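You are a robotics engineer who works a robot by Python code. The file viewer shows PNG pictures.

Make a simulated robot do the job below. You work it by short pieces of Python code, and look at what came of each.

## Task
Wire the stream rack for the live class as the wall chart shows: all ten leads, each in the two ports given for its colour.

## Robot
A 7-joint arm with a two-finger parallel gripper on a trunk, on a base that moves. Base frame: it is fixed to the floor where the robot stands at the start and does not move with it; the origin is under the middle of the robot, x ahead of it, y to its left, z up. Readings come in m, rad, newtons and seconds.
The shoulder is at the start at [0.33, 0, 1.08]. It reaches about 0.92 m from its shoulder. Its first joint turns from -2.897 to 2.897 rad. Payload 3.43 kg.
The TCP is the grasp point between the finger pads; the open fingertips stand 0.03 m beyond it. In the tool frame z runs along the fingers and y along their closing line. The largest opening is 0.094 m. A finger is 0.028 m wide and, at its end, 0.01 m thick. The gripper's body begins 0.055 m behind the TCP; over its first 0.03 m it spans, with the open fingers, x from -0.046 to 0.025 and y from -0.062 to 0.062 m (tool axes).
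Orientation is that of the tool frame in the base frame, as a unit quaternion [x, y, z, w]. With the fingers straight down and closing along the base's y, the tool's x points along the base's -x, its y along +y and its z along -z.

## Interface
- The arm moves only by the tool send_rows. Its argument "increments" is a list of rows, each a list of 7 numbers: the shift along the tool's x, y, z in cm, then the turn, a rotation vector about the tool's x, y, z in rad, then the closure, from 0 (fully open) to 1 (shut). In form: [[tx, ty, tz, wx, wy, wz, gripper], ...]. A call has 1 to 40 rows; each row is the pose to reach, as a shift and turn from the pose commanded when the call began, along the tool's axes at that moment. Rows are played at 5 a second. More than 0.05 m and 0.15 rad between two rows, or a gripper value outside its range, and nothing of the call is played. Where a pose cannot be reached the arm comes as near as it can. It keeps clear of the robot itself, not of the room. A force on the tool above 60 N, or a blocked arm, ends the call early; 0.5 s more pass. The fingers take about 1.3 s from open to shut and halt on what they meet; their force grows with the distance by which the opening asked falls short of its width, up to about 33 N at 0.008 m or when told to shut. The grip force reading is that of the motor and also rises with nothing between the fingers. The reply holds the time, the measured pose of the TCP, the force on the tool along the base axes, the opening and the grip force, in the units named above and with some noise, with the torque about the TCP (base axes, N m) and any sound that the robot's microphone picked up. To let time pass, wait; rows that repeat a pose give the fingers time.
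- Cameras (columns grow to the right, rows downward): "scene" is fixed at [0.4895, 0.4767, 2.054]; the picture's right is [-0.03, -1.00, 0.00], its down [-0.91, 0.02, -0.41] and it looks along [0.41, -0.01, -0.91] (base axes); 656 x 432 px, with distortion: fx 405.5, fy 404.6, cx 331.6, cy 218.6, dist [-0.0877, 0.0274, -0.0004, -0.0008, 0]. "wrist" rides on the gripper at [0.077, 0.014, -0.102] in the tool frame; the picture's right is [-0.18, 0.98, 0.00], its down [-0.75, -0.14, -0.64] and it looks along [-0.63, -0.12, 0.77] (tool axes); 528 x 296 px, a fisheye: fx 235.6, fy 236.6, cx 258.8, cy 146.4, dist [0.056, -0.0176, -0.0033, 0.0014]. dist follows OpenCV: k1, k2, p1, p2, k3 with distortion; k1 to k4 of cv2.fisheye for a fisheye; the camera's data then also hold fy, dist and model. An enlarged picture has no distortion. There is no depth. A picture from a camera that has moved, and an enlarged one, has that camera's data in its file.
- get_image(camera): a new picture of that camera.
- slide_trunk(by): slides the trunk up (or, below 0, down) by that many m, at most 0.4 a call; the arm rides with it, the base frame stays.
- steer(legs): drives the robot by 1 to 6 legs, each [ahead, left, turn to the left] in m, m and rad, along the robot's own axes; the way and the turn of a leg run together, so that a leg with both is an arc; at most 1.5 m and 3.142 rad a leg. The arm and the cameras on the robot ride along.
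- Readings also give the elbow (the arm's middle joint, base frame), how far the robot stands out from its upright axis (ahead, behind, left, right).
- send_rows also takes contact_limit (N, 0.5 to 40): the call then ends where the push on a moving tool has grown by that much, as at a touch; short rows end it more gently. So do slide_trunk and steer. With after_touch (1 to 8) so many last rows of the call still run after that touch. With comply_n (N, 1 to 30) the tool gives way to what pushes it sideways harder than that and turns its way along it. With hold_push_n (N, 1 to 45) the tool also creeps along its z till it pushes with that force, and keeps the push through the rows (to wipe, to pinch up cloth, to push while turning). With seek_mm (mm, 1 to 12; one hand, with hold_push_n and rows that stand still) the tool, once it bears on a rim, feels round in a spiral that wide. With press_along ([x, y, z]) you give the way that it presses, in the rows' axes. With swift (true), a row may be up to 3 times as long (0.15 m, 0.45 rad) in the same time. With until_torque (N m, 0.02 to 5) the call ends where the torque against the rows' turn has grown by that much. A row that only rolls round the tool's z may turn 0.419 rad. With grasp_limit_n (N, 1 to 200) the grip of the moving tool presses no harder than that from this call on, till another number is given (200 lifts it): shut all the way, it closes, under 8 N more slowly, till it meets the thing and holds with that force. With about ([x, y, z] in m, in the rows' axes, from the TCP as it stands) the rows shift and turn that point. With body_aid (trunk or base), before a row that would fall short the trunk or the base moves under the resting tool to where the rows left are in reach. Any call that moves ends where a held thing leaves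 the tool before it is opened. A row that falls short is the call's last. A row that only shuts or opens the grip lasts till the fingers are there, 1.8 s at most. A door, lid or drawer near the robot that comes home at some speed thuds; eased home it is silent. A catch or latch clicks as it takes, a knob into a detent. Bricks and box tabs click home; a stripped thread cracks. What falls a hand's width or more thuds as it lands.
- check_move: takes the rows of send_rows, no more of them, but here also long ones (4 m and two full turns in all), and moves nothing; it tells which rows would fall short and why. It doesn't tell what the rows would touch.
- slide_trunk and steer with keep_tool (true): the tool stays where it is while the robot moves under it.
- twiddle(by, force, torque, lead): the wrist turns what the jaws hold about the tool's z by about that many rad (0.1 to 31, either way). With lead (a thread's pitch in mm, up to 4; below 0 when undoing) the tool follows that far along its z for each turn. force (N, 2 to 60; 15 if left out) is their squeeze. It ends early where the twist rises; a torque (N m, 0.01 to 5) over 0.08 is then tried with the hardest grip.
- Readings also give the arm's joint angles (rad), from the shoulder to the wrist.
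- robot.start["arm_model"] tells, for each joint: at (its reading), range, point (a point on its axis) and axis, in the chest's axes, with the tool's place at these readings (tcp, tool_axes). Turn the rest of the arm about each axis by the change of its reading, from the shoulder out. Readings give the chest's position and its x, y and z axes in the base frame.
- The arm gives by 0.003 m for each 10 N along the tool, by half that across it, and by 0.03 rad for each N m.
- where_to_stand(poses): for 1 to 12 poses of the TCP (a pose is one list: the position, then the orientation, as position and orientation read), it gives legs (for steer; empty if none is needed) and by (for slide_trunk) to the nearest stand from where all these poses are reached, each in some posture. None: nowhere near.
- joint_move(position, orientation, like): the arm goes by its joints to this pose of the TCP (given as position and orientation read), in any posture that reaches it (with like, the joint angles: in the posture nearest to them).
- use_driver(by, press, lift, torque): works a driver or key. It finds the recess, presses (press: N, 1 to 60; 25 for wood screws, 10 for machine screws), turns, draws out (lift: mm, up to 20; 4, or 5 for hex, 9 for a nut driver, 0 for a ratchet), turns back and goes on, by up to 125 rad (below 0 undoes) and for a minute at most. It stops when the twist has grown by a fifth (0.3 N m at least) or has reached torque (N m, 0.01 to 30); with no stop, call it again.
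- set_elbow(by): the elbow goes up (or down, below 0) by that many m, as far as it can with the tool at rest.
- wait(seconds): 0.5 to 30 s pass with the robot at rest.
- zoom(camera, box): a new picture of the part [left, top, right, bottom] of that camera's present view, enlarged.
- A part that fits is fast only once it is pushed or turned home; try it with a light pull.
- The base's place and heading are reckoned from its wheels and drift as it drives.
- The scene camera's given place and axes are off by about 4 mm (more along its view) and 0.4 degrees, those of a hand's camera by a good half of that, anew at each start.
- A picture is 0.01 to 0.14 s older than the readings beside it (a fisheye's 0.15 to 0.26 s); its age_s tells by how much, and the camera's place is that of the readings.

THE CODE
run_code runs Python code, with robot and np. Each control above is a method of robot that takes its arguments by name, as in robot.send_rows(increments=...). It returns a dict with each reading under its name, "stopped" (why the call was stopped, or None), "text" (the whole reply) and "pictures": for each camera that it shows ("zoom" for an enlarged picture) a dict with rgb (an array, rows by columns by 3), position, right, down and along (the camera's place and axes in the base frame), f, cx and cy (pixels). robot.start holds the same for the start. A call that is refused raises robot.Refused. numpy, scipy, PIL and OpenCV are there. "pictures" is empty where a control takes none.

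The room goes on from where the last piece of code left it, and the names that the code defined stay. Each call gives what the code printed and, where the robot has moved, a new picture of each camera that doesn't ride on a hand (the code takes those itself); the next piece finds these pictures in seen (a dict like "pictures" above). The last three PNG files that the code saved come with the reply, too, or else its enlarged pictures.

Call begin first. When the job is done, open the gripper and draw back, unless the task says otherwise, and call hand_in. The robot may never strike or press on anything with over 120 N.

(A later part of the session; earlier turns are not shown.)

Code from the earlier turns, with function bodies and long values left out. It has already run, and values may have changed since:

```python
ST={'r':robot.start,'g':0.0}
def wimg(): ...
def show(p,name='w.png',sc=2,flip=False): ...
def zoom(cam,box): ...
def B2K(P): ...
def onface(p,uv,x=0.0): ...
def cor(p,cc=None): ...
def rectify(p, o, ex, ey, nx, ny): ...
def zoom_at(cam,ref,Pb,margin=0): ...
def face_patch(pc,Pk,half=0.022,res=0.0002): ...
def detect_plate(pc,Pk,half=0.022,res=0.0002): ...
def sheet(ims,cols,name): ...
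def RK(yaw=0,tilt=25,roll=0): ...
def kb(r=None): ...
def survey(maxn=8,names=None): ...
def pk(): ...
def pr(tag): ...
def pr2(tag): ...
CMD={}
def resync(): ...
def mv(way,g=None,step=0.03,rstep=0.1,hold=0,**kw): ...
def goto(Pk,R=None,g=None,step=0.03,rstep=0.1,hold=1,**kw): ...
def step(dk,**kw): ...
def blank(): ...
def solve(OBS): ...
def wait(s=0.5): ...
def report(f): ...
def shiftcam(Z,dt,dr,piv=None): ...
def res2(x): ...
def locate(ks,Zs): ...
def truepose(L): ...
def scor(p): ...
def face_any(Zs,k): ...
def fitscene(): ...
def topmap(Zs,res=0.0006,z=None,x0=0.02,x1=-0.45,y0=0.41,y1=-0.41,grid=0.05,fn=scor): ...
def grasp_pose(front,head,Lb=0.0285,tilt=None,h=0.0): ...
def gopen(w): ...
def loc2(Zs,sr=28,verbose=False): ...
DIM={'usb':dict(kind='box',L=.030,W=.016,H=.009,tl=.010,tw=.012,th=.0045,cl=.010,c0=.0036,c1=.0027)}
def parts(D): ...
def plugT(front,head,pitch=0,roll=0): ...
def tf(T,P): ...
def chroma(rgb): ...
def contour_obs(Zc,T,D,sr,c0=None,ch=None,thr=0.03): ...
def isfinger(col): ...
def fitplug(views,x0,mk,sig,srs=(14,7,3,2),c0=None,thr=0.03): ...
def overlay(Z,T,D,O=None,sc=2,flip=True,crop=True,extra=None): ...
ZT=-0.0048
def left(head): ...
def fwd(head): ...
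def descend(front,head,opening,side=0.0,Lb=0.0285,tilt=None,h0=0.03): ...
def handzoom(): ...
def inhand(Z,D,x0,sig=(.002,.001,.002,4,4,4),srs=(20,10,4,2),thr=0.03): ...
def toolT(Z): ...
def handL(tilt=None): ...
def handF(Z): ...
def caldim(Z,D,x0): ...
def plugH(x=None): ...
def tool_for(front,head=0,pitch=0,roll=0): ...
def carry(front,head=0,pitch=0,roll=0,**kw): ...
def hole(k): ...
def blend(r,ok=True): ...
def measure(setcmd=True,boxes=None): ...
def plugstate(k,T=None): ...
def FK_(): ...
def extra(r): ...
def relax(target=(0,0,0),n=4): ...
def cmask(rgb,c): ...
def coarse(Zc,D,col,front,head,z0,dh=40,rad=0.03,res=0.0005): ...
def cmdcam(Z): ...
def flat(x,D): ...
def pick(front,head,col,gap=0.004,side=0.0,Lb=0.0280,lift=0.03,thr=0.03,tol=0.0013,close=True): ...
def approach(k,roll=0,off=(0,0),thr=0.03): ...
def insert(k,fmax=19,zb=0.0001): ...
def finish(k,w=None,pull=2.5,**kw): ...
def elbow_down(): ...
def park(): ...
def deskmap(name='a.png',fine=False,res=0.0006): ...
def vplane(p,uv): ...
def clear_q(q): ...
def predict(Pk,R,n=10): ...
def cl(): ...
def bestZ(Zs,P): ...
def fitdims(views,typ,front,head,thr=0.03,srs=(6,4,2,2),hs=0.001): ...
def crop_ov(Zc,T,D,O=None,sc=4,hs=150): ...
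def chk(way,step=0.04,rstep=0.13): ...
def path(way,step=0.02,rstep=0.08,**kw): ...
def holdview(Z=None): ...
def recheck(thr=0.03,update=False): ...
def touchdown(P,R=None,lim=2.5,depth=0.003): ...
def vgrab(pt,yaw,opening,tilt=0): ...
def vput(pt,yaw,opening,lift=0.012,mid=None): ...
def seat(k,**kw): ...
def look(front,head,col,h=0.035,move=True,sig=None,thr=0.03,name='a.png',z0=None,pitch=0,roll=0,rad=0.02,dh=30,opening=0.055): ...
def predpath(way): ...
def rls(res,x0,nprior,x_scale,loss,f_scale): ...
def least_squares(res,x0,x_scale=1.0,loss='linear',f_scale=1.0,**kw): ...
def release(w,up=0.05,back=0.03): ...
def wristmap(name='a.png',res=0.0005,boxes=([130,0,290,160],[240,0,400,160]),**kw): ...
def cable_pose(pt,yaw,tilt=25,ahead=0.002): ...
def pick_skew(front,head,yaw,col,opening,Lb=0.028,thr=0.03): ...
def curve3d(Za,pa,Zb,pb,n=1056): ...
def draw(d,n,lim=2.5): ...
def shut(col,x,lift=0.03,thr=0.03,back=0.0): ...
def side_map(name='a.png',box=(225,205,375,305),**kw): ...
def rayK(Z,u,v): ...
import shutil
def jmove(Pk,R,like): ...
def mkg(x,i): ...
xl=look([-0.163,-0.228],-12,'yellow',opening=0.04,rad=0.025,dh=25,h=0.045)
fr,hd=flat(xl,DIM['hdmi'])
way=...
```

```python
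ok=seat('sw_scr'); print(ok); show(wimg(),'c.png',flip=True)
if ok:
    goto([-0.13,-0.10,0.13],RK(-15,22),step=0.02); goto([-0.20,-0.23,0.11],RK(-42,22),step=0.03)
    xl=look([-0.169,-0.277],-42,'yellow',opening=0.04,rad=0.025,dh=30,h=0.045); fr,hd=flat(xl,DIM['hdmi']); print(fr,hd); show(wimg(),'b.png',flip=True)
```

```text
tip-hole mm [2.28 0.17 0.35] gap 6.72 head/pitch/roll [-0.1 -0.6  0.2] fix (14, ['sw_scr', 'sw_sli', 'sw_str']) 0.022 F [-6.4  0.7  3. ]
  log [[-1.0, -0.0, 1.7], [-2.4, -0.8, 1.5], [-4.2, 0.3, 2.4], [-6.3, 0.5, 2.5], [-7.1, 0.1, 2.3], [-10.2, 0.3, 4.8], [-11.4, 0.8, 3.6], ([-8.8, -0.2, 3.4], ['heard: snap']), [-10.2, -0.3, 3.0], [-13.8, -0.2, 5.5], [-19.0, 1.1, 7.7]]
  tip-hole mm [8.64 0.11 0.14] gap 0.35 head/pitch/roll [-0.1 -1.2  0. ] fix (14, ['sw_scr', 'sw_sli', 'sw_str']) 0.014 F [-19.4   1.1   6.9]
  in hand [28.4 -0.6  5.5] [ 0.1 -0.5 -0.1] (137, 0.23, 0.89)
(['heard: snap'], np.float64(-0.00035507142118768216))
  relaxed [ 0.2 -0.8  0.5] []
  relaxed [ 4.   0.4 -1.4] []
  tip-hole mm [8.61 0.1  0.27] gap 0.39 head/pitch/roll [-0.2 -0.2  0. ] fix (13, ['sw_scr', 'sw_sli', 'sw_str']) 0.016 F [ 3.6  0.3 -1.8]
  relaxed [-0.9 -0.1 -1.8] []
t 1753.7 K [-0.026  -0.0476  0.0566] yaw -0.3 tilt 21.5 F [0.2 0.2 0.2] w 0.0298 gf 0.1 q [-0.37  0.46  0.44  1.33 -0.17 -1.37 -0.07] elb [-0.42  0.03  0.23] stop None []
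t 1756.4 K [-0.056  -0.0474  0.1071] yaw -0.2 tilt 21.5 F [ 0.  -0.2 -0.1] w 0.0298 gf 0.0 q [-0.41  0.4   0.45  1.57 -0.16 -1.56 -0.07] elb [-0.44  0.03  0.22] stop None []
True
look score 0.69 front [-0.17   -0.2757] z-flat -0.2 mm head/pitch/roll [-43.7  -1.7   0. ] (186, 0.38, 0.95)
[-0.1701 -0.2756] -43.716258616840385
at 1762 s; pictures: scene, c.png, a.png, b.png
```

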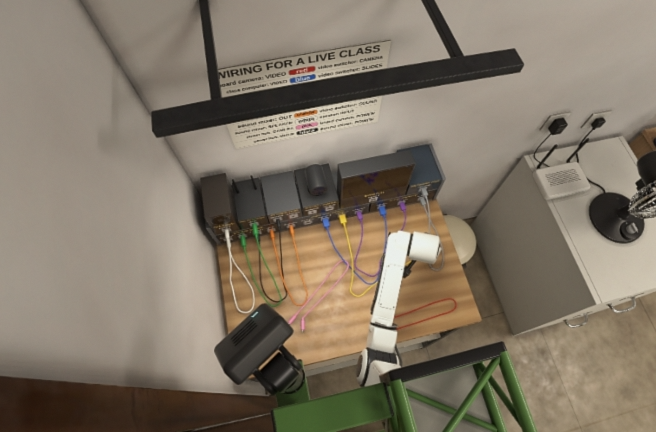

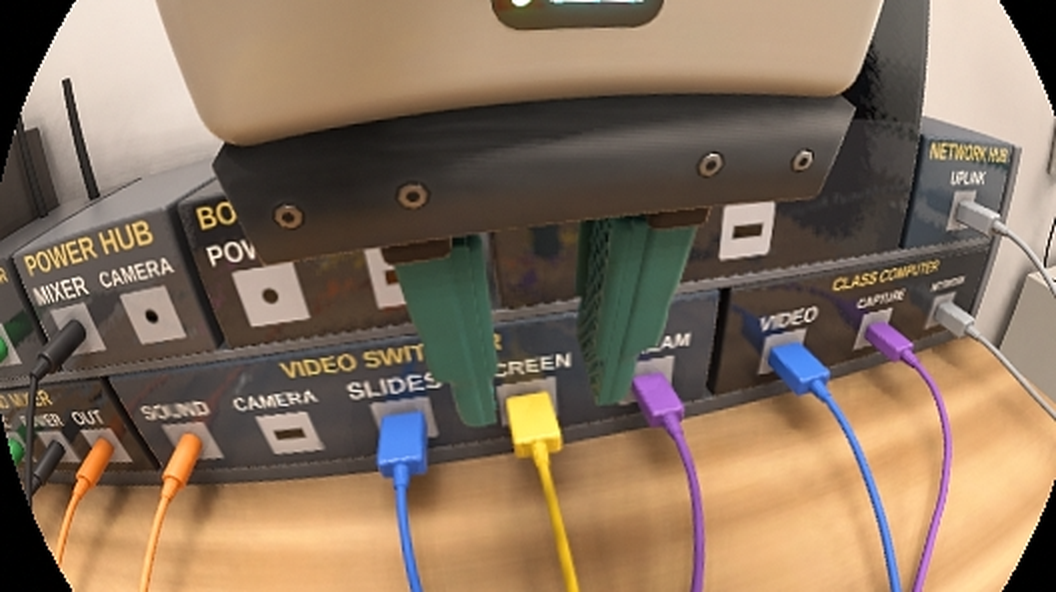

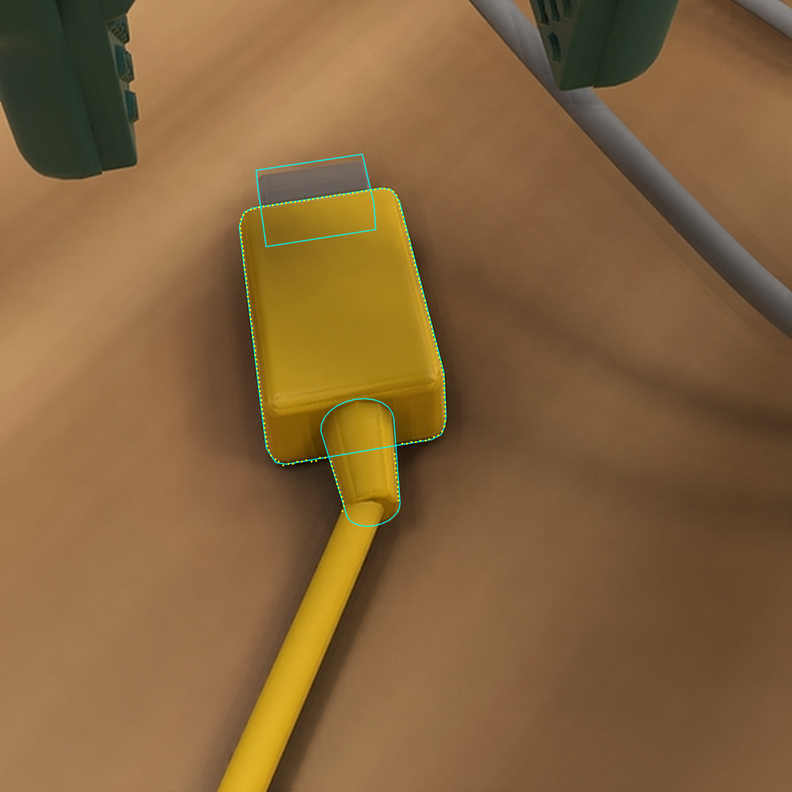

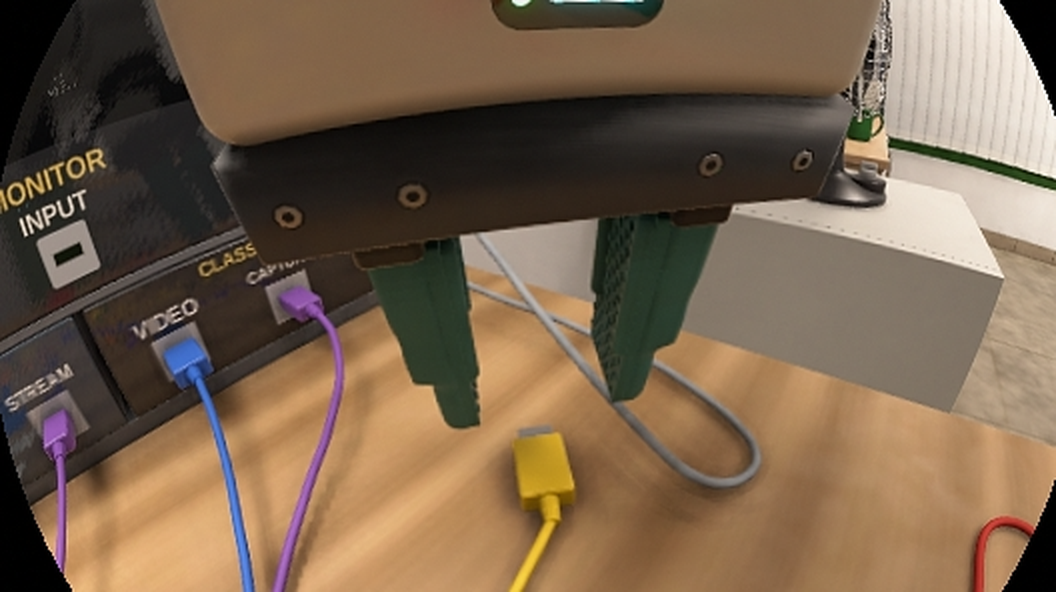

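```python
pick(fr,hd,'yellow',gap=0.003,Lb=0.030); shutil.copy('a.png','c.png')
if 0.017<ST['r']['gripper_width']<0.021:
    way=[tool_for([-0.175,-0.255,0.07],-35,0,0),tool_for([-0.12,-0.18,0.11],-10,0,0),tool_for([-0.05,-0.152,0.103],0,0,0)]
    predpath(way)
    if path(way,step=0.012): kb(); approach('mon_in'); show(wimg(),'b.png',flip=True)
```

```text
t 1766.5 K [-0.1898 -0.2566  0.0275] yaw -43.7 tilt 22.0 F [-0.5 -0.2  1.8] w 0.0257 gf 0.1 q [-0.32  0.18  0.72  1.63 -0.25 -1.4   0.34] elb [-0.52 -0.01  0.19] stop None []
above touch height by [ 0.0008 -0.0006 -0.0008]
astride [30.1 -0.4  5.5] [ 0.2 -0.4 -0.3] (174, 0.27, 0.95)
t 1768.4 K [-0.1897 -0.2548  0.0285] yaw -43.8 tilt 22.1 F [-0.4  0.6  1.3] w 0.0183 gf 33.2 q [-0.32  0.17  0.72  1.63 -0.25 -1.4   0.34] elb [-0.53 -0.01  0.18] stop None []
t 1770.1 K [-0.1904 -0.2559  0.0582] yaw -43.7 tilt 22.1 F [ 0.3  0.2 -0.1] w 0.0183 gf 32.7 q [-0.31  0.19  0.71  1.7  -0.25 -1.48  0.32] elb [-0.52 -0.01  0.19] stop None []
held [31.  -0.7  5.5] [-0.1 -0.6  0.1] (110, 0.13, 0.92)
   [-0.198 -0.238  0.098] [-0.33  0.16  0.7   1.87 -0.19 -1.61  0.18] 0.0 [0.486 0.547 0.332 0.113]
   [-0.148 -0.174  0.138] [-0.32  0.27  0.61  1.89 -0.11 -1.73 -0.17] 0.0 [0.453 0.5   0.318 0.114]
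   [-0.079 -0.151  0.131] [-0.26  0.43  0.54  1.65 -0.11 -1.65 -0.32] 0.0 [0.443 0.487 0.311 0.128]
t 1775.1 K [-0.078  -0.151   0.1313] yaw -0.2 tilt 22.1 F [-0.6  0.  -0.8] w 0.0183 gf 33.2 q [-0.25  0.42  0.52  1.65 -0.1  -1.65 -0.3 ] elb [-0.44  0.01  0.22] stop None []
  tip-hole mm [-13.91  -0.7    0.18] gap 22.91 head/pitch/roll [-0.1  0.2 -0.1] fix (27, ['mon_in', 'pc_cap', 'pc_vid', 'sw_scr', 'sw_str']) 0.015 F [0.2 0.1 0. ]
  in hand [31.  -0.7  5.5] [-0.2 -0.5 -0. ] (122, 0.22, 0.93)
  tip-hole mm [-3.12  0.18  0.38] gap 12.12 head/pitch/roll [ 0.4 -0.3  0. ] fix (27, ['mon_in', 'pc_cap', 'pc_vid', 'sw_scr', 'sw_str']) 0.012 F [-0.1  0.  -0.2]
  tip-hole mm [-1.43 -0.45 -0.34] gap 10.43 head/pitch/roll [-0.1  0.1 -0.1] fix (27, ['mon_in', 'pc_cap', 'pc_vid', 'sw_scr', 'sw_str']) 0.012 F [-0.3 -0.1 -0.5]
  tip-hole mm [-0.94  0.61  0.31] gap 9.94 head/pitch/roll [-0.1  0.2 -0.1] fix (28, ['mon_in', 'pc_cap', 'pc_vid', 'sw_scr', 'sw_str']) 0.013 F [-0.5 -0.3  0. ]
  tip-hole mm [-1.92 -0.12 -0.28] gap 10.92 head/pitch/roll [-0.1 -0.2  0.5] fix (27, ['mon_in', 'pc_cap', 'pc_vid', 'sw_scr', 'sw_str']) 0.011 F [ 0.1 -0.2 -0.4]
at 1781 s; pictures: scene, c.png, a.png, b.png
```

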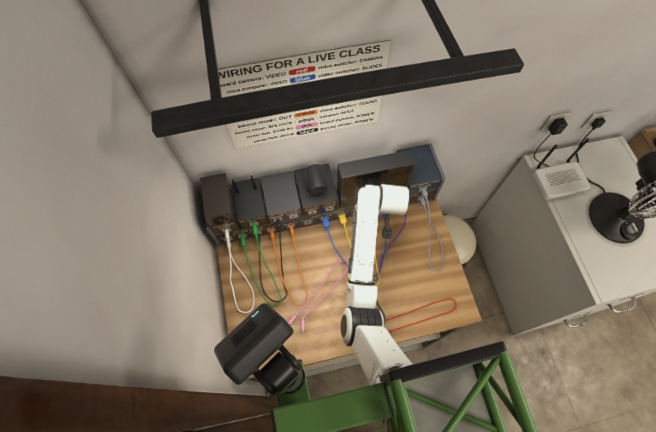

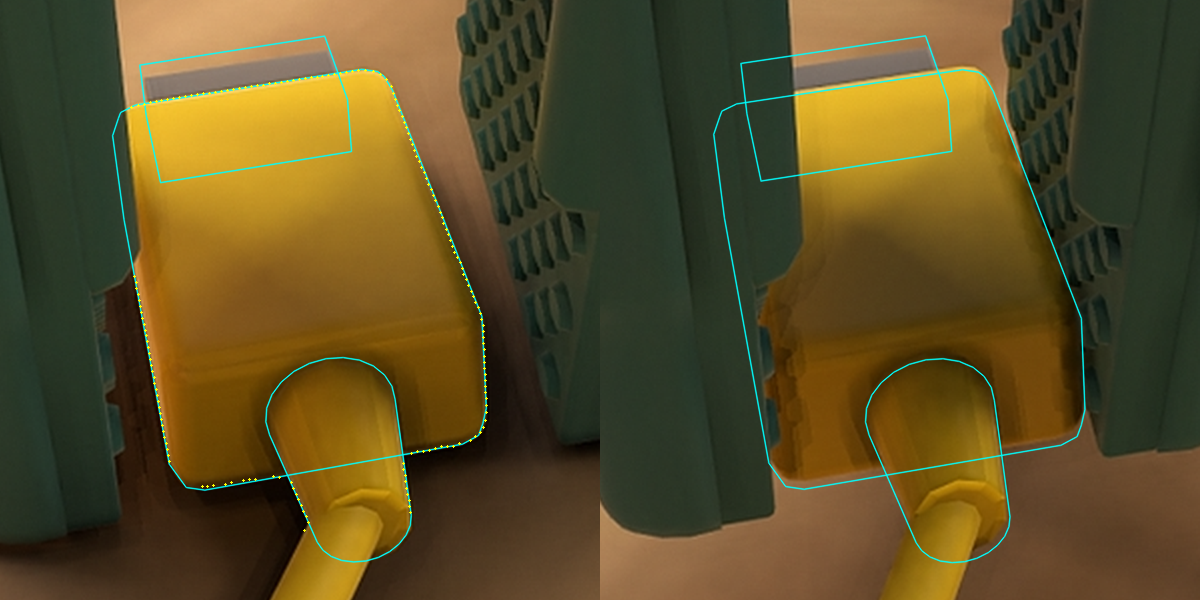

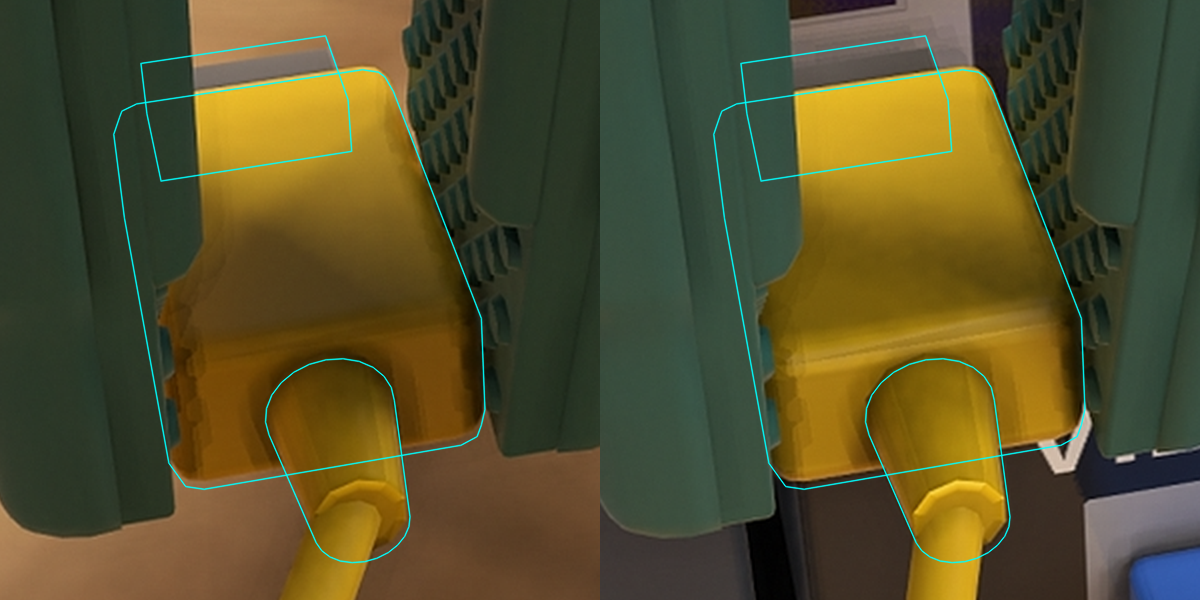

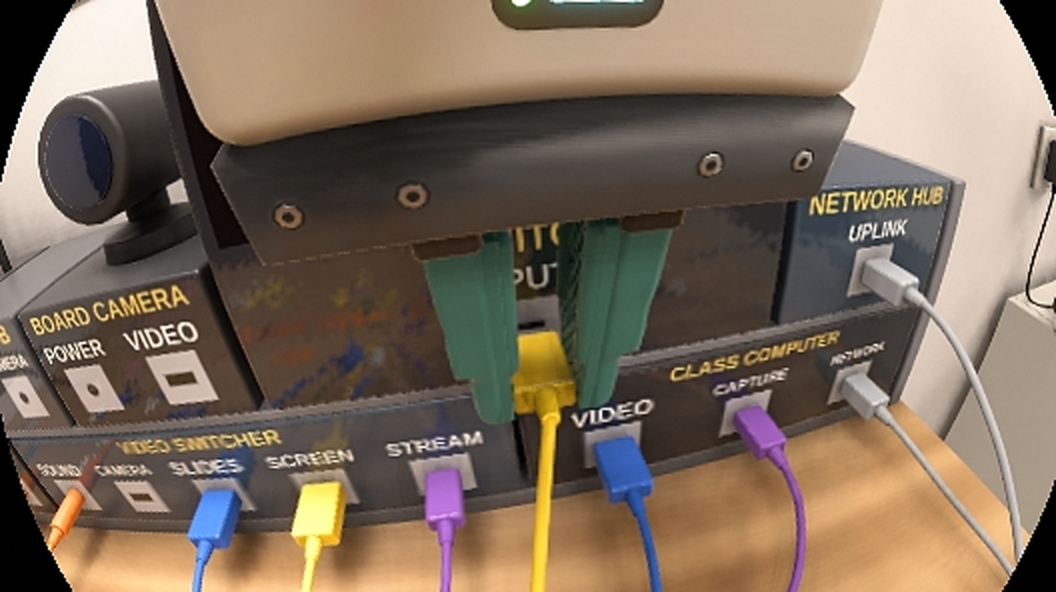

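```python
ok=seat('mon_in'); print(ok); show(wimg(),'c.png',flip=True)
if ok: goto([-0.13,-0.16,0.19],step=0.015); park(); kb(); deskmap()
```

```text
tip-hole mm [ 2.94 -0.05 -0.04] gap 6.06 head/pitch/roll [-0.1 -0.5  0.6] fix (27, ['mon_in', 'pc_cap', 'pc_vid', 'sw_scr', 'sw_str']) 0.013 F [-6.8 -0.1  2.5]
  log [[-0.7, -0.0, 0.4], [-1.5, -0.2, 0.9], [-3.0, 0.3, 1.0], [-4.4, 0.8, 1.6], [-6.7, 0.0, 2.4], [-8.8, 0.3, 4.1], [-10.8, 0.5, 3.2], [-9.2, 0.9, 2.2], ([-9.3, 0.6, 3.4], ['heard: snap']), [-13.1, 1.5, 3.8], [-16.1, 2.2, 5.8], [-19.3, 2.2, 4.2]]
  tip-hole mm [ 8.54 -0.09 -0.15] gap 0.46 head/pitch/roll [ 0.1 -1.2  0.6] fix (26, ['mon_in', 'pc_cap', 'pc_vid', 'sw_scr', 'sw_str']) 0.011 F [-21.3   3.3   5. ]
  in hand [31.4 -0.6  5.5] [0.1 0.4 0. ] (128, 0.16, 0.91)
(['heard: snap'], np.float64(-0.00045712973224527886))
  relaxed [-0.4 -0.5 -1. ] []
  relaxed [ 2.2 -1.3 -1.9] []
  tip-hole mm [ 8.48 -0.08  0.01] gap 0.52 head/pitch/roll [-0.1 -0.1  0.4] fix (26, ['mon_in', 'pc_cap', 'pc_vid', 'sw_scr', 'sw_str']) 0.018 F [ 2.6 -0.9 -1.6]
  relaxed [-0.9 -0.5  0.8] []
t 1804.2 K [-0.0304 -0.1508  0.1279] yaw -0.1 tilt 21.8 F [-0.1  0.1  0. ] w 0.0297 gf 0.1 q [-0.2   0.56  0.5   1.44 -0.15 -1.56 -0.31] elb [-0.39  0.01  0.25] stop None []
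t 1807.2 K [-0.059  -0.1506  0.1788] yaw -0.1 tilt 21.8 F [-0.1  0.2  0.3] w 0.0297 gf 0.0 q [-0.23  0.54  0.51  1.64 -0.15 -1.74 -0.33] elb [-0.4   0.01  0.24] stop None []
True
t 1811.4 K [-0.3591 -0.469   0.1627] yaw -50.3 tilt 35.2 F [0.4 0.2 0.1] w 0.0297 gf 0.0 q [ 0.17  0.32  0.94  1.94 -0.1  -1.53 -0.31] elb [-0.48 -0.07  0.2 ] stop None []
at 1811 s; pictures: scene, b.png, c.png, a.png
```

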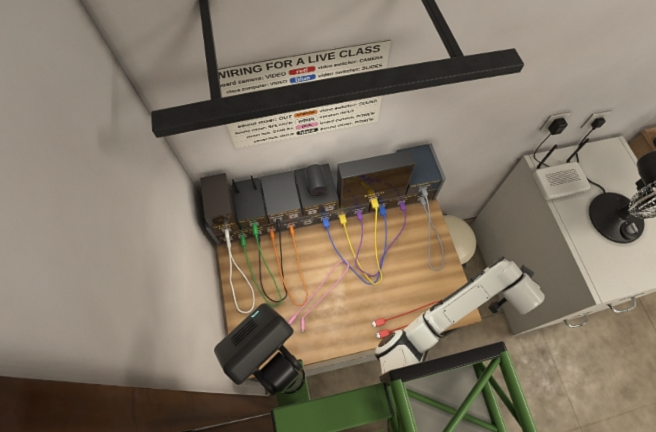

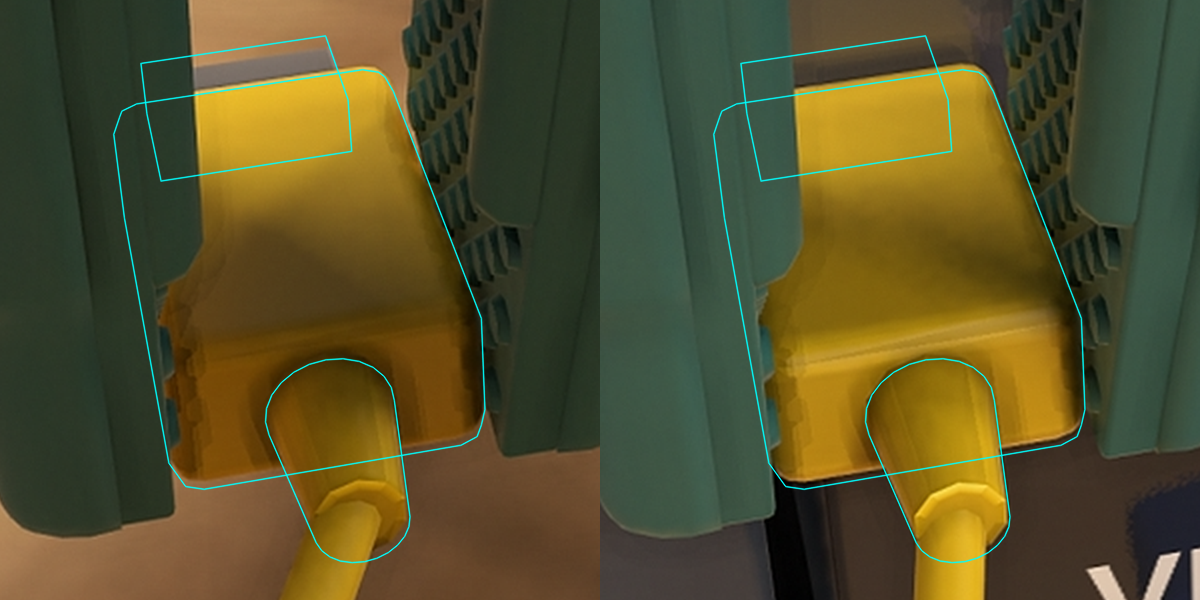

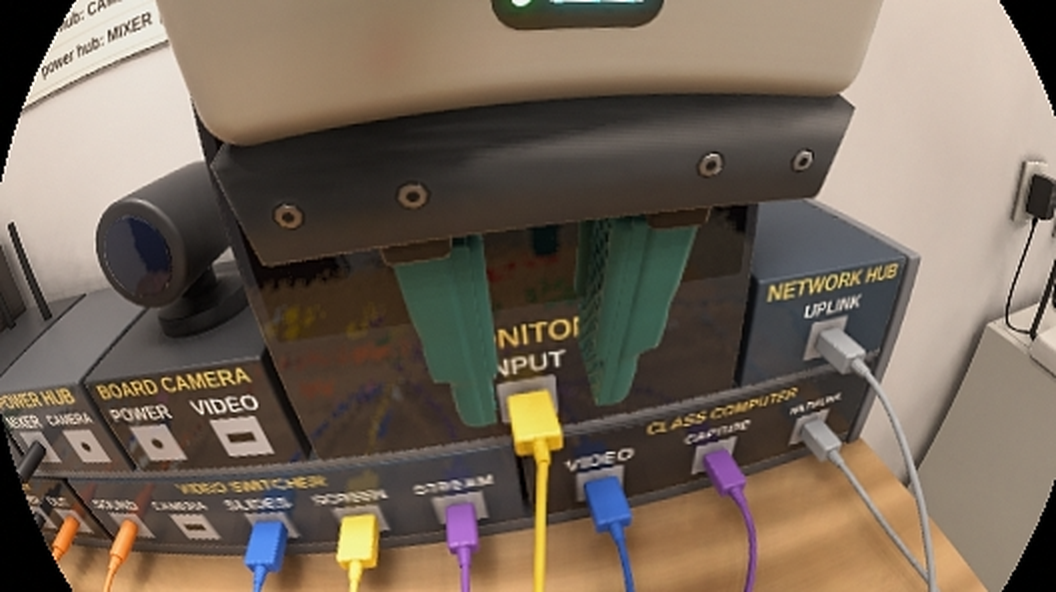

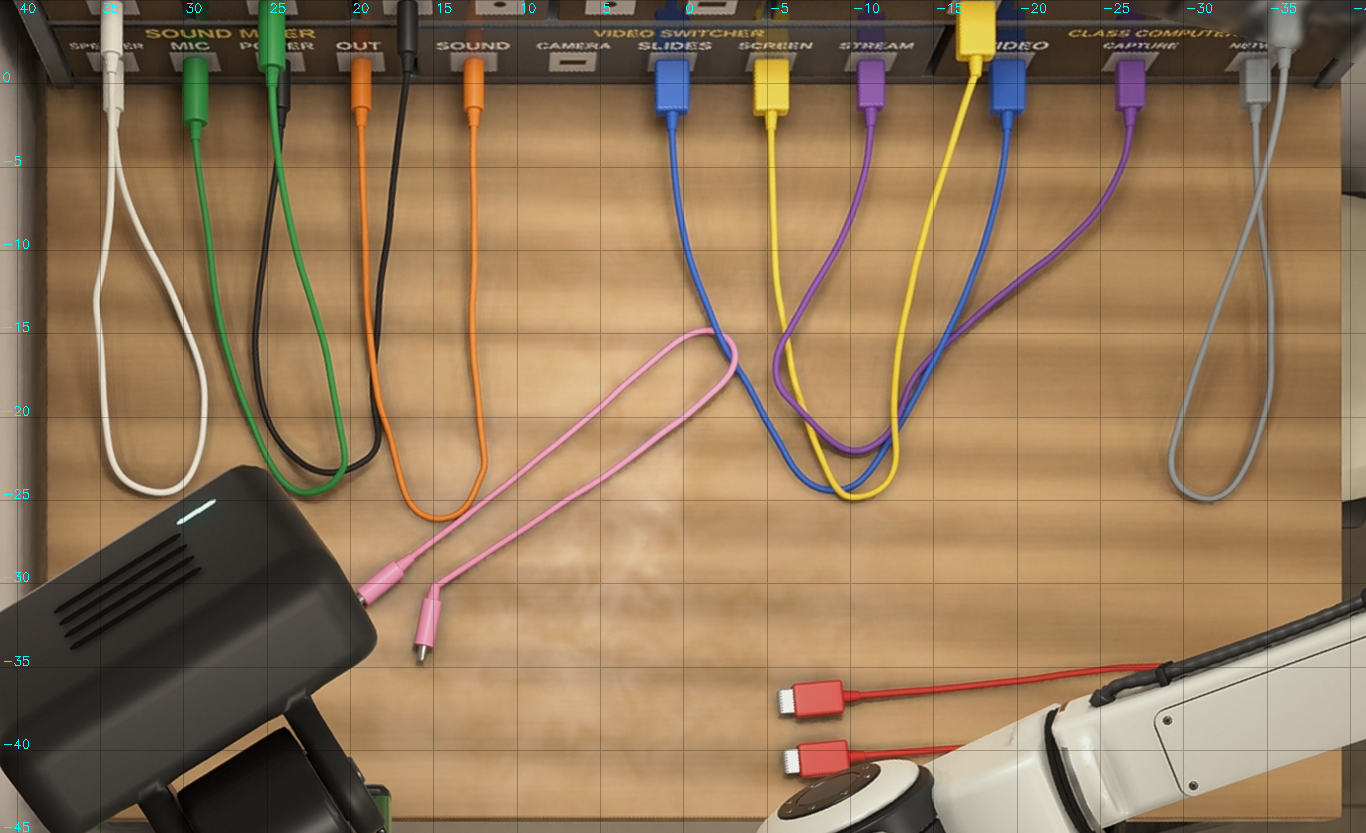

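```python
P,R=cable_pose([-0.155,-0.027],42,33)
way=[(np.array([-0.27,-0.22,0.17]),RK(0,32)),(P+[-0.01,-0.01,0.09],R),(P+[0,0,0.04],R)]
plan=[(P,R),(np.array([-0.13,-0.12,0.16]),RK(45,35)),(np.array([-0.15,-0.10,0.33]),RK(60,42)),(np.array([-0.22,0.05,0.34]),RK(110,40)),(np.array([-0.29,0.20,0.32]),RK(160,35)),(np.array([-0.305,0.21,0.28]),RK(170,35)),(np.array([-0.305,0.10,0.235]),RK(170,35)),(np.array([-0.31,-0.02,0.12]),RK(170,35)),(np.array([-0.31,-0.09,0.04]),RK(170,35))]
predpath(way+plan); print(chk(way+plan,step=0.1,rstep=0.3))
```

```text
[-0.27 -0.22  0.17] [-0.27 -0.08  0.73  2.33  0.29 -1.74 -0.32] 0.0 [0.512 0.556 0.363 0.104]
   [-0.17  -0.041  0.118] [-0.45  0.07  0.57  2.05  0.4  -1.7  -0.73] 0.0 [0.408 0.4   0.333 0.104]
   [-0.16  -0.031  0.068] [-0.47  0.05  0.56  1.91  0.39 -1.54 -0.76] 0.0 [0.398 0.39  0.333 0.107]
   [-0.16  -0.031  0.028] [-0.47  0.03  0.55  1.81  0.4  -1.43 -0.8 ] 0.0 [0.398 0.39  0.335 0.106]
   [-0.13 -0.12  0.16] [-0.23  0.34  0.64  1.9   0.39 -1.91 -1.02] 0.0 [0.41  0.401 0.325 0.107]
   [-0.15 -0.1   0.33] [ 0.82  0.53 -0.52  2.17  1.16 -2.01 -0.51] 0.0067 [0.498 0.481 0.327 0.14 ]
   [-0.22  0.05  0.34] [ 0.83  0.73 -0.91  2.2   1.67 -2.01 -0.7 ] 0.0001 [0.412 0.343 0.495 0.176]
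   [-0.29  0.2   0.32] [ 0.42  0.93 -1.13  2.09  1.8  -2.01 -1.07] 0.0 [0.191 0.144 0.435 0.22 ]
   [-0.305  0.21   0.28 ] [ 0.4   0.91 -1.23  2.05  1.75 -2.01 -1.24] 0.0 [0.162 0.129 0.424 0.259]
   [-0.305  0.1    0.235] [ 0.76  0.92 -1.46  2.15  1.71 -2.01 -1.45] 0.0 [0.176 0.143 0.436 0.253]
   [-0.31 -0.02  0.12] [ 1.12  0.86 -1.76  2.02  1.43 -1.97 -1.9 ] 0.0 [0.286 0.254 0.527 0.228]
   [-0.31 -0.09  0.04] [ 1.22  0.86 -1.9   1.79  1.29 -1.85 -2.19] 0.0 [0.364 0.368 0.575 0.224]
('would fall short: row 17, 18, 19, 20, 21, 22, 23, 24, 25 (row 17: joint 4, 6 at its end (1 is at the shoulder); short by 0.047 m and 4.957 rad; another posture of the arm reaches the last pose; with body_aid the robot looks for a place from which the rows are in reach)', 25)
at 1811 s; pictures: scene
```

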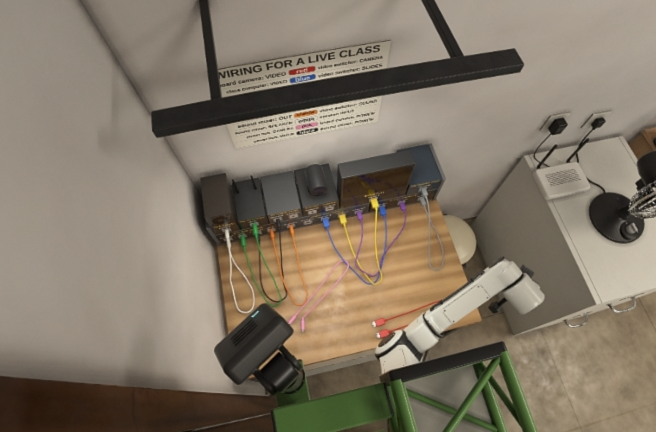

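```python
P,R=cable_pose([-0.193,-0.004],-52,30)
way=[(np.array([-0.28,-0.22,0.18]),RK(-50,32)),(P+[-0.01,-0.01,0.10],R),(P+[0,0,0.035],R)]
predpath(way); print(chk(way)); path(way,step=0.03,rstep=0.11); step([0,0,0],g=gopen(0.012),hold=3); wait(0.7); kb(); cl()
w=wristmap('a.png',res=0.0002,x0=-0.12,x1=-0.25,y0=0.07,y1=-0.08,grid=0.01,z=ZT+0.006); show(w,'b.png',flip=True)
```

```text
[-0.28 -0.22  0.18] [-0.48 -0.11  0.63  2.28 -0.3  -1.75  0.61] 0.0 [0.428 0.516 0.359 0.104]
   [-0.206 -0.01   0.128] [-0.73  0.04  0.32  1.95 -0.53 -1.8   1.13] 0.0 [0.221 0.308 0.313 0.103]
   [-0.196 -0.     0.063] [-0.74  0.02  0.31  1.77 -0.51 -1.64  1.25] 0.0 [0.213 0.298 0.315 0.106]
('every row is in reach', 15)
t 1819.1 K [-0.1959 -0.001   0.0635] yaw -51.9 tilt 29.7 F [-0.1 -0.  -0.2] w 0.0117 gf 0.2 q [-0.63  0.02  0.2   1.77 -0.51 -1.64  1.25] elb [-0.58 -0.    0.18] stop None []
clear wrist/body/elbow/elbow-z [0.213 0.299 0.319 0.106]
at 1819 s; pictures: scene, a.png, b.png
```

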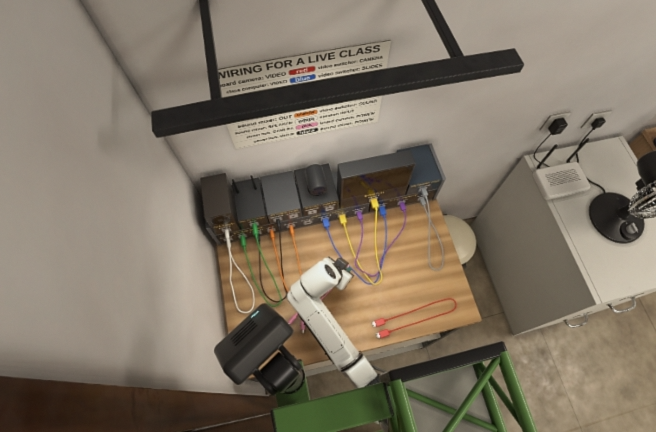

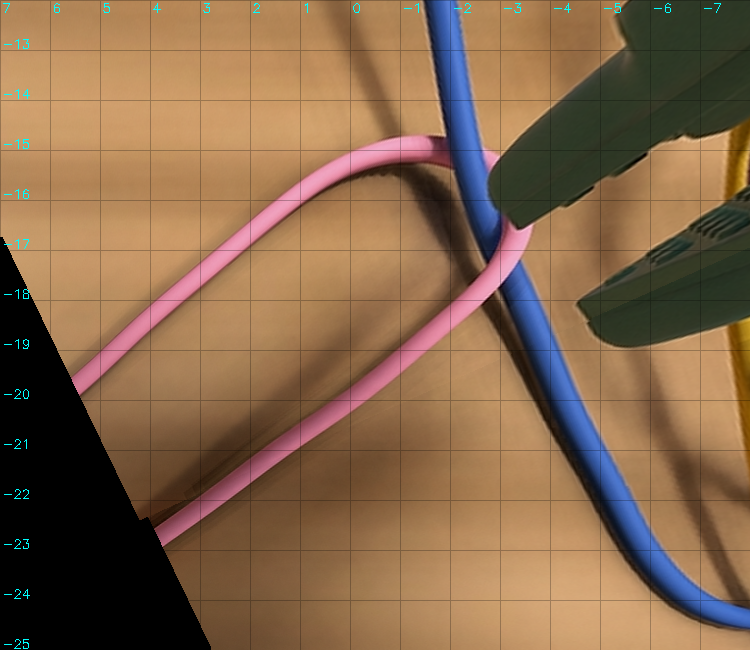

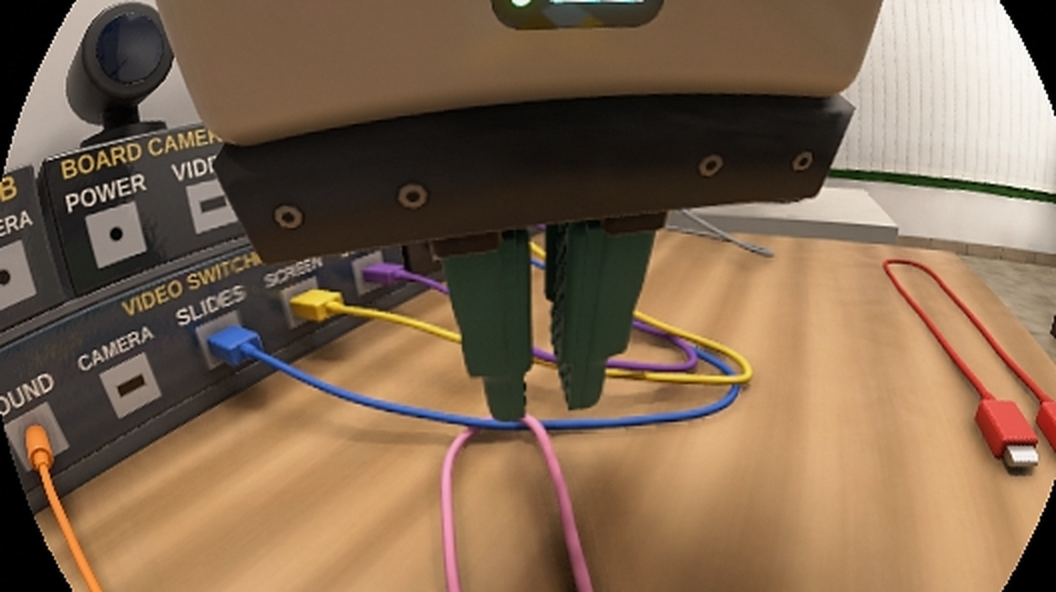

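```python
P,R=cable_pose([-0.1968,-0.004],-52,30)
goto(P+[0,0,0.02],R); touchdown(P,R); kb(); dz=(pk()-P); print(dz.round(4)); wait(0.5); show(zoom('wrist',[190,20,330,150]),'b.png',sc=1,flip=True)
if dz[2]<0.0015:
    step([0,0,0],g=1.0,hold=3); wait(0.7); kb()
    if ST['r']['gripper_width']>0.001:
        draw([0.012,-0.016,0.015],2); draw([0.035,-0.045,0.04],4); goto(B2K(CMD['p'])+[0.005,-0.02,0.03],RK(-35,35),step=0.008); draw([0.02,-0.08,0.07],6)
        side_map('a.png',box=(260,205,430,325),y1=-0.3,y0=0.22,x0=0.02,x1=-0.40)
```

```text
t 1822.9 K [-0.2006  0.0007  0.0267] yaw -52.0 tilt 30.3 F [ 0.1 -0.3  1.2] w 0.0118 gf 0.1 q [-0.63 -0.01  0.19  1.69 -0.51 -1.55  1.32] elb [-0.59 -0.    0.17] stop None []
[-0.0008  0.0009 -0.0015]
t 1825.9 K [-0.2007  0.0009  0.0267] yaw -52.0 tilt 30.2 F [-0.3  0.2  0.9] w 0.0028 gf 33.1 q [-0.63 -0.    0.19  1.69 -0.51 -1.55  1.32] elb [-0.58 -0.01  0.18] stop None []
[ 0.5 -0.4  0.3] [] [-0.1 -0.3 -0. ] [] 
t 1828.6 K [-0.1877 -0.0142  0.0426] yaw -52.0 tilt 30.3 F [-0.3 -0.1 -0.3] w 0.0028 gf 32.7 q [-0.6   0.02  0.22  1.7  -0.51 -1.56  1.24] elb [-0.57 -0.    0.18] stop None []
[-0.2  0.2 -0.2] [] [0.2 0.5 0. ] [] [0.2 0.1 0.3] [] [-0.  -0.1 -0.3] [] 
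t 1833.6 K [-0.1521 -0.0608  0.0827] yaw -52.0 tilt 30.3 F [ 0.2 -0.1 -0.1] w 0.0028 gf 33.3 q [-0.5   0.12  0.28  1.72 -0.5  -1.58  1.05] elb [-0.54  0.01  0.18] stop None []
[ 0.3  0.2 -0.2] [] [0.2 0.2 0.2] [] [-0.2 -0.3 -0.4] [] [-0.1  0.1 -0. ] [] [0.  0.1 0.3] [] [-0.   0.1 -0.3] [] 
t 1842.3 K [-0.1257 -0.16    0.1826] yaw -35.0 tilt 34.9 F [-0.3 -0.1  0.1] w 0.0028 gf 32.9 q [-0.3   0.22  0.38  1.93 -0.37 -1.58  0.4 ] elb [-0.5   0.    0.19] stop None []
at 1842 s; pictures: scene, b.png, a.png
```

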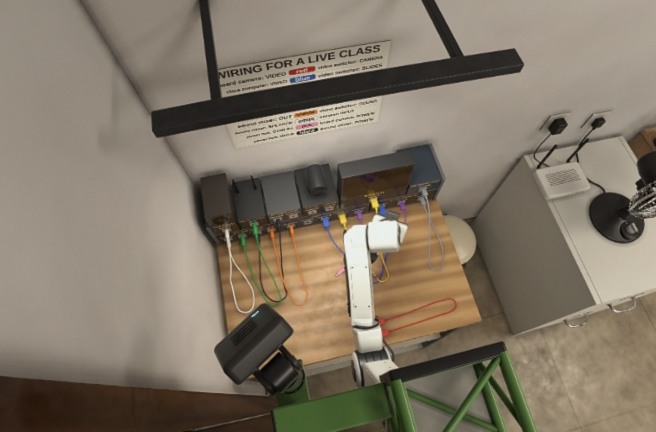

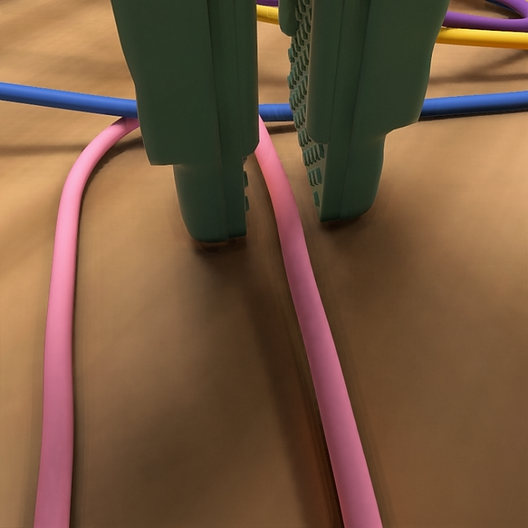

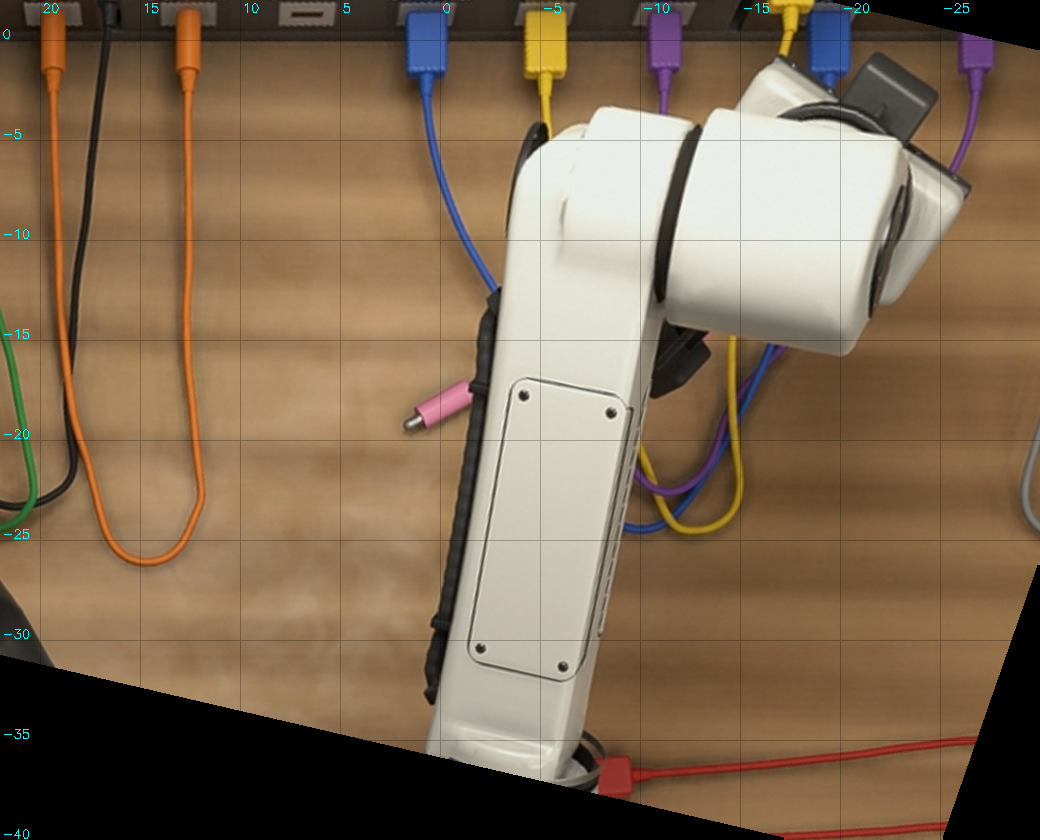

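```python
way=[(np.array([-0.125,-0.21,0.245]),RK(-10,42)),(np.array([-0.125,-0.20,0.32]),RK(20,48)),(np.array([-0.13,-0.19,0.385]),RK(38,52))]
print(chk(way)); path(way,step=0.008,rstep=0.06); wait(1.5); kb(); Z2=zoom('scene',[320,175,470,295]); show(Z2,'a.png',sc=1.6); Z2=scor(Z2)
```

```text
('every row is in reach', 12)
t 1851.1 K [-0.1303 -0.1906  0.3853] yaw 37.9 tilt 52.2 F [-0.1  0.3 -0.2] w 0.0028 gf 32.6 q [ 0.6   0.55 -0.04  2.15  0.99 -2.02 -0.45] elb [-0.43 -0.15  0.25] stop None []
at 1851 s; pictures: scene, a.png
```

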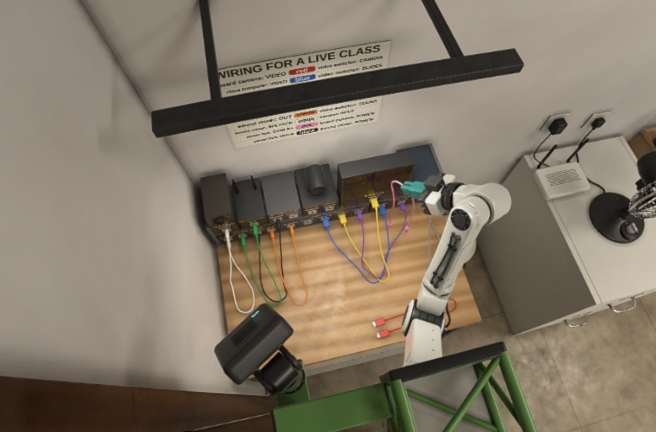

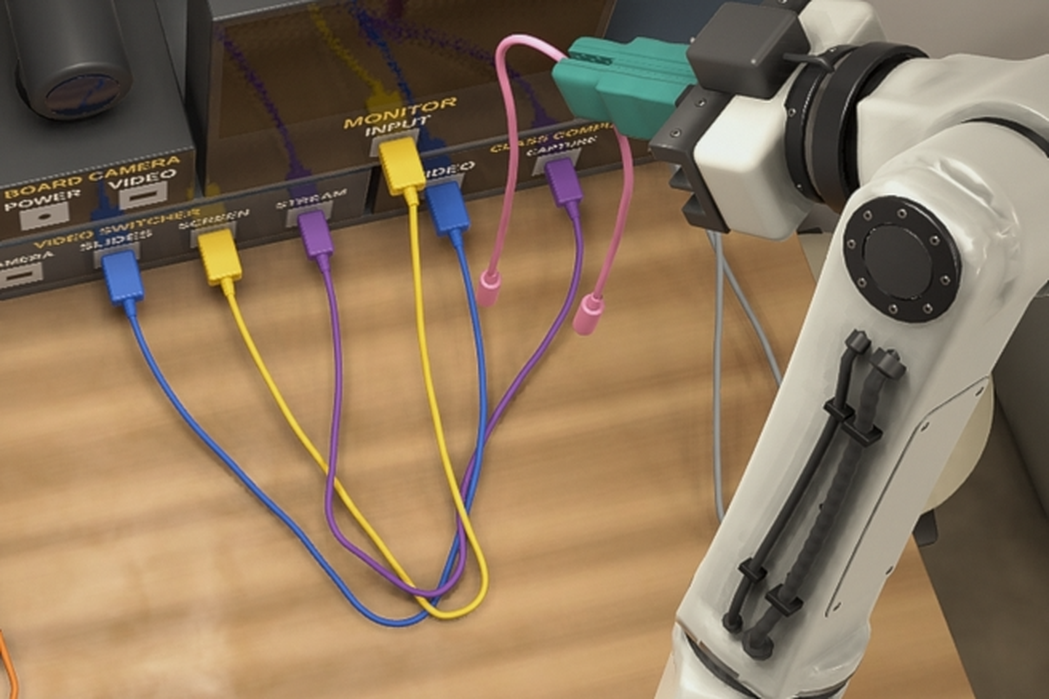

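```python
for u,v in [(487,303),(586,333)]:
    o,d=rayK(Z2,u/1.6,v/1.6); print([(o+d*(zz-o[2])/d[2]).round(3) for zz in (0.05,0.08,0.11,0.14)])
A=np.array([-0.195,-0.255]); dirv=np.array([-0.50,0.866])
lay=[(np.array([*(A+dirv*s),zz]),RK(32,t)) for s,zz,t in [(0,.36,52),(0,.305,48),(.04,.275,45),(.10,.235,42),(.16,.175,40),(.205,.11,36),(.228,.06,33),(.235,.04,33)]]
print(lay[-1][0]); print(chk(lay)); predpath(lay)
```

```text
[array([-0.087, -0.187,  0.05 ]), array([-0.098, -0.18 ,  0.08 ]), array([-0.11 , -0.172,  0.11 ]), array([-0.121, -0.165,  0.14 ])]
[array([-0.117, -0.237,  0.05 ]), array([-0.128, -0.228,  0.08 ]), array([-0.139, -0.219,  0.11 ]), array([-0.149, -0.21 ,  0.14 ])]
[-0.3125 -0.0515  0.04  ]
('every row is in reach', 17)
   [-0.195 -0.255  0.36 ] [ 0.89  0.47 -0.14  2.23  1.09 -2.01 -0.47] 0.0016 [0.588 0.564 0.471 0.161]
   [-0.195 -0.255  0.305] [ 0.89  0.39 -0.19  2.18  0.97 -1.98 -0.59] 0.0 [0.627 0.614 0.47  0.145]
   [-0.215 -0.22   0.275] [ 0.87  0.27 -0.22  2.28  0.88 -1.99 -0.6 ] 0.0 [0.589 0.577 0.436 0.127]
   [-0.245 -0.168  0.235] [ 0.84  0.08 -0.28  2.39  0.74 -1.97 -0.64] 0.0 [0.533 0.524 0.382 0.109]
   [-0.275 -0.116  0.175] [ 0.79 -0.15 -0.33  2.43  0.56 -1.84 -0.76] 0.0 [0.478 0.471 0.317 0.103]
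   [-0.298 -0.077  0.11 ] [ 0.74 -0.31 -0.36  2.36  0.4  -1.68 -0.85] 0.0 [0.433 0.43  0.274 0.104]
   [-0.309 -0.058  0.06 ] [ 0.71 -0.39 -0.38  2.26  0.31 -1.55 -0.89] 0.0 [0.409 0.408 0.257 0.113]
   [-0.312 -0.051  0.04 ] [ 0.71 -0.41 -0.38  2.22  0.31 -1.48 -0.92] 0.0 [0.403 0.402 0.252 0.119]
at 1852 s; pictures: scene
```

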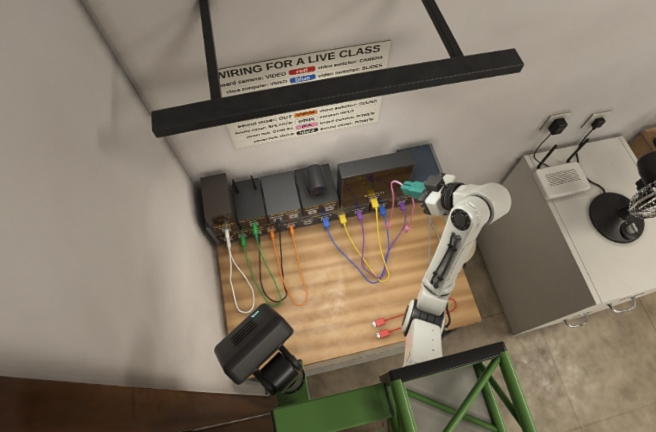

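```python
A=np.array([-0.205,-0.235]); dirv=np.array([-0.47,0.883])
lay=[(np.array([*(A+dirv*s),zz]),RK(30,t)) for s,zz,t in [(0,.36,54),(0,.305,49),(.04,.275,46),(.10,.235,43),(.16,.175,40),(.205,.11,36),(.235,.06,33),(.245,.038,33)]]
path(lay[:1],step=0.008); wait(2); path(lay[1:],step=0.008); wait(0.5); kb(); step([0,0,0],g=gopen(0.014),hold=3); wait(0.8); step([0,0,0.06],step=0.01)
goto([-0.33,-0.2,0.17],RK(-10,33),step=0.03); park(); kb(); deskmap()
```

```text
t 1871.9 K [-0.3198 -0.0183  0.0378] yaw 30.1 tilt 33.1 F [ 0.1 -0.2 -0.4] w 0.0028 gf 33.2 q [ 0.92 -0.52 -0.58  2.23  0.2  -1.45 -0.97] elb [-0.7   0.12  0.21] stop None []
t 1880.2 K [-0.3592 -0.4703  0.1596] yaw -50.1 tilt 34.7 F [-0. -0. -0.] w 0.014 gf 0.0 q [ 1.35  0.17 -0.46  1.97  0.08 -1.52  0.02] elb [-0.58 -0.11  0.18] stop None []
at 1880 s; pictures: scene, a.png
```

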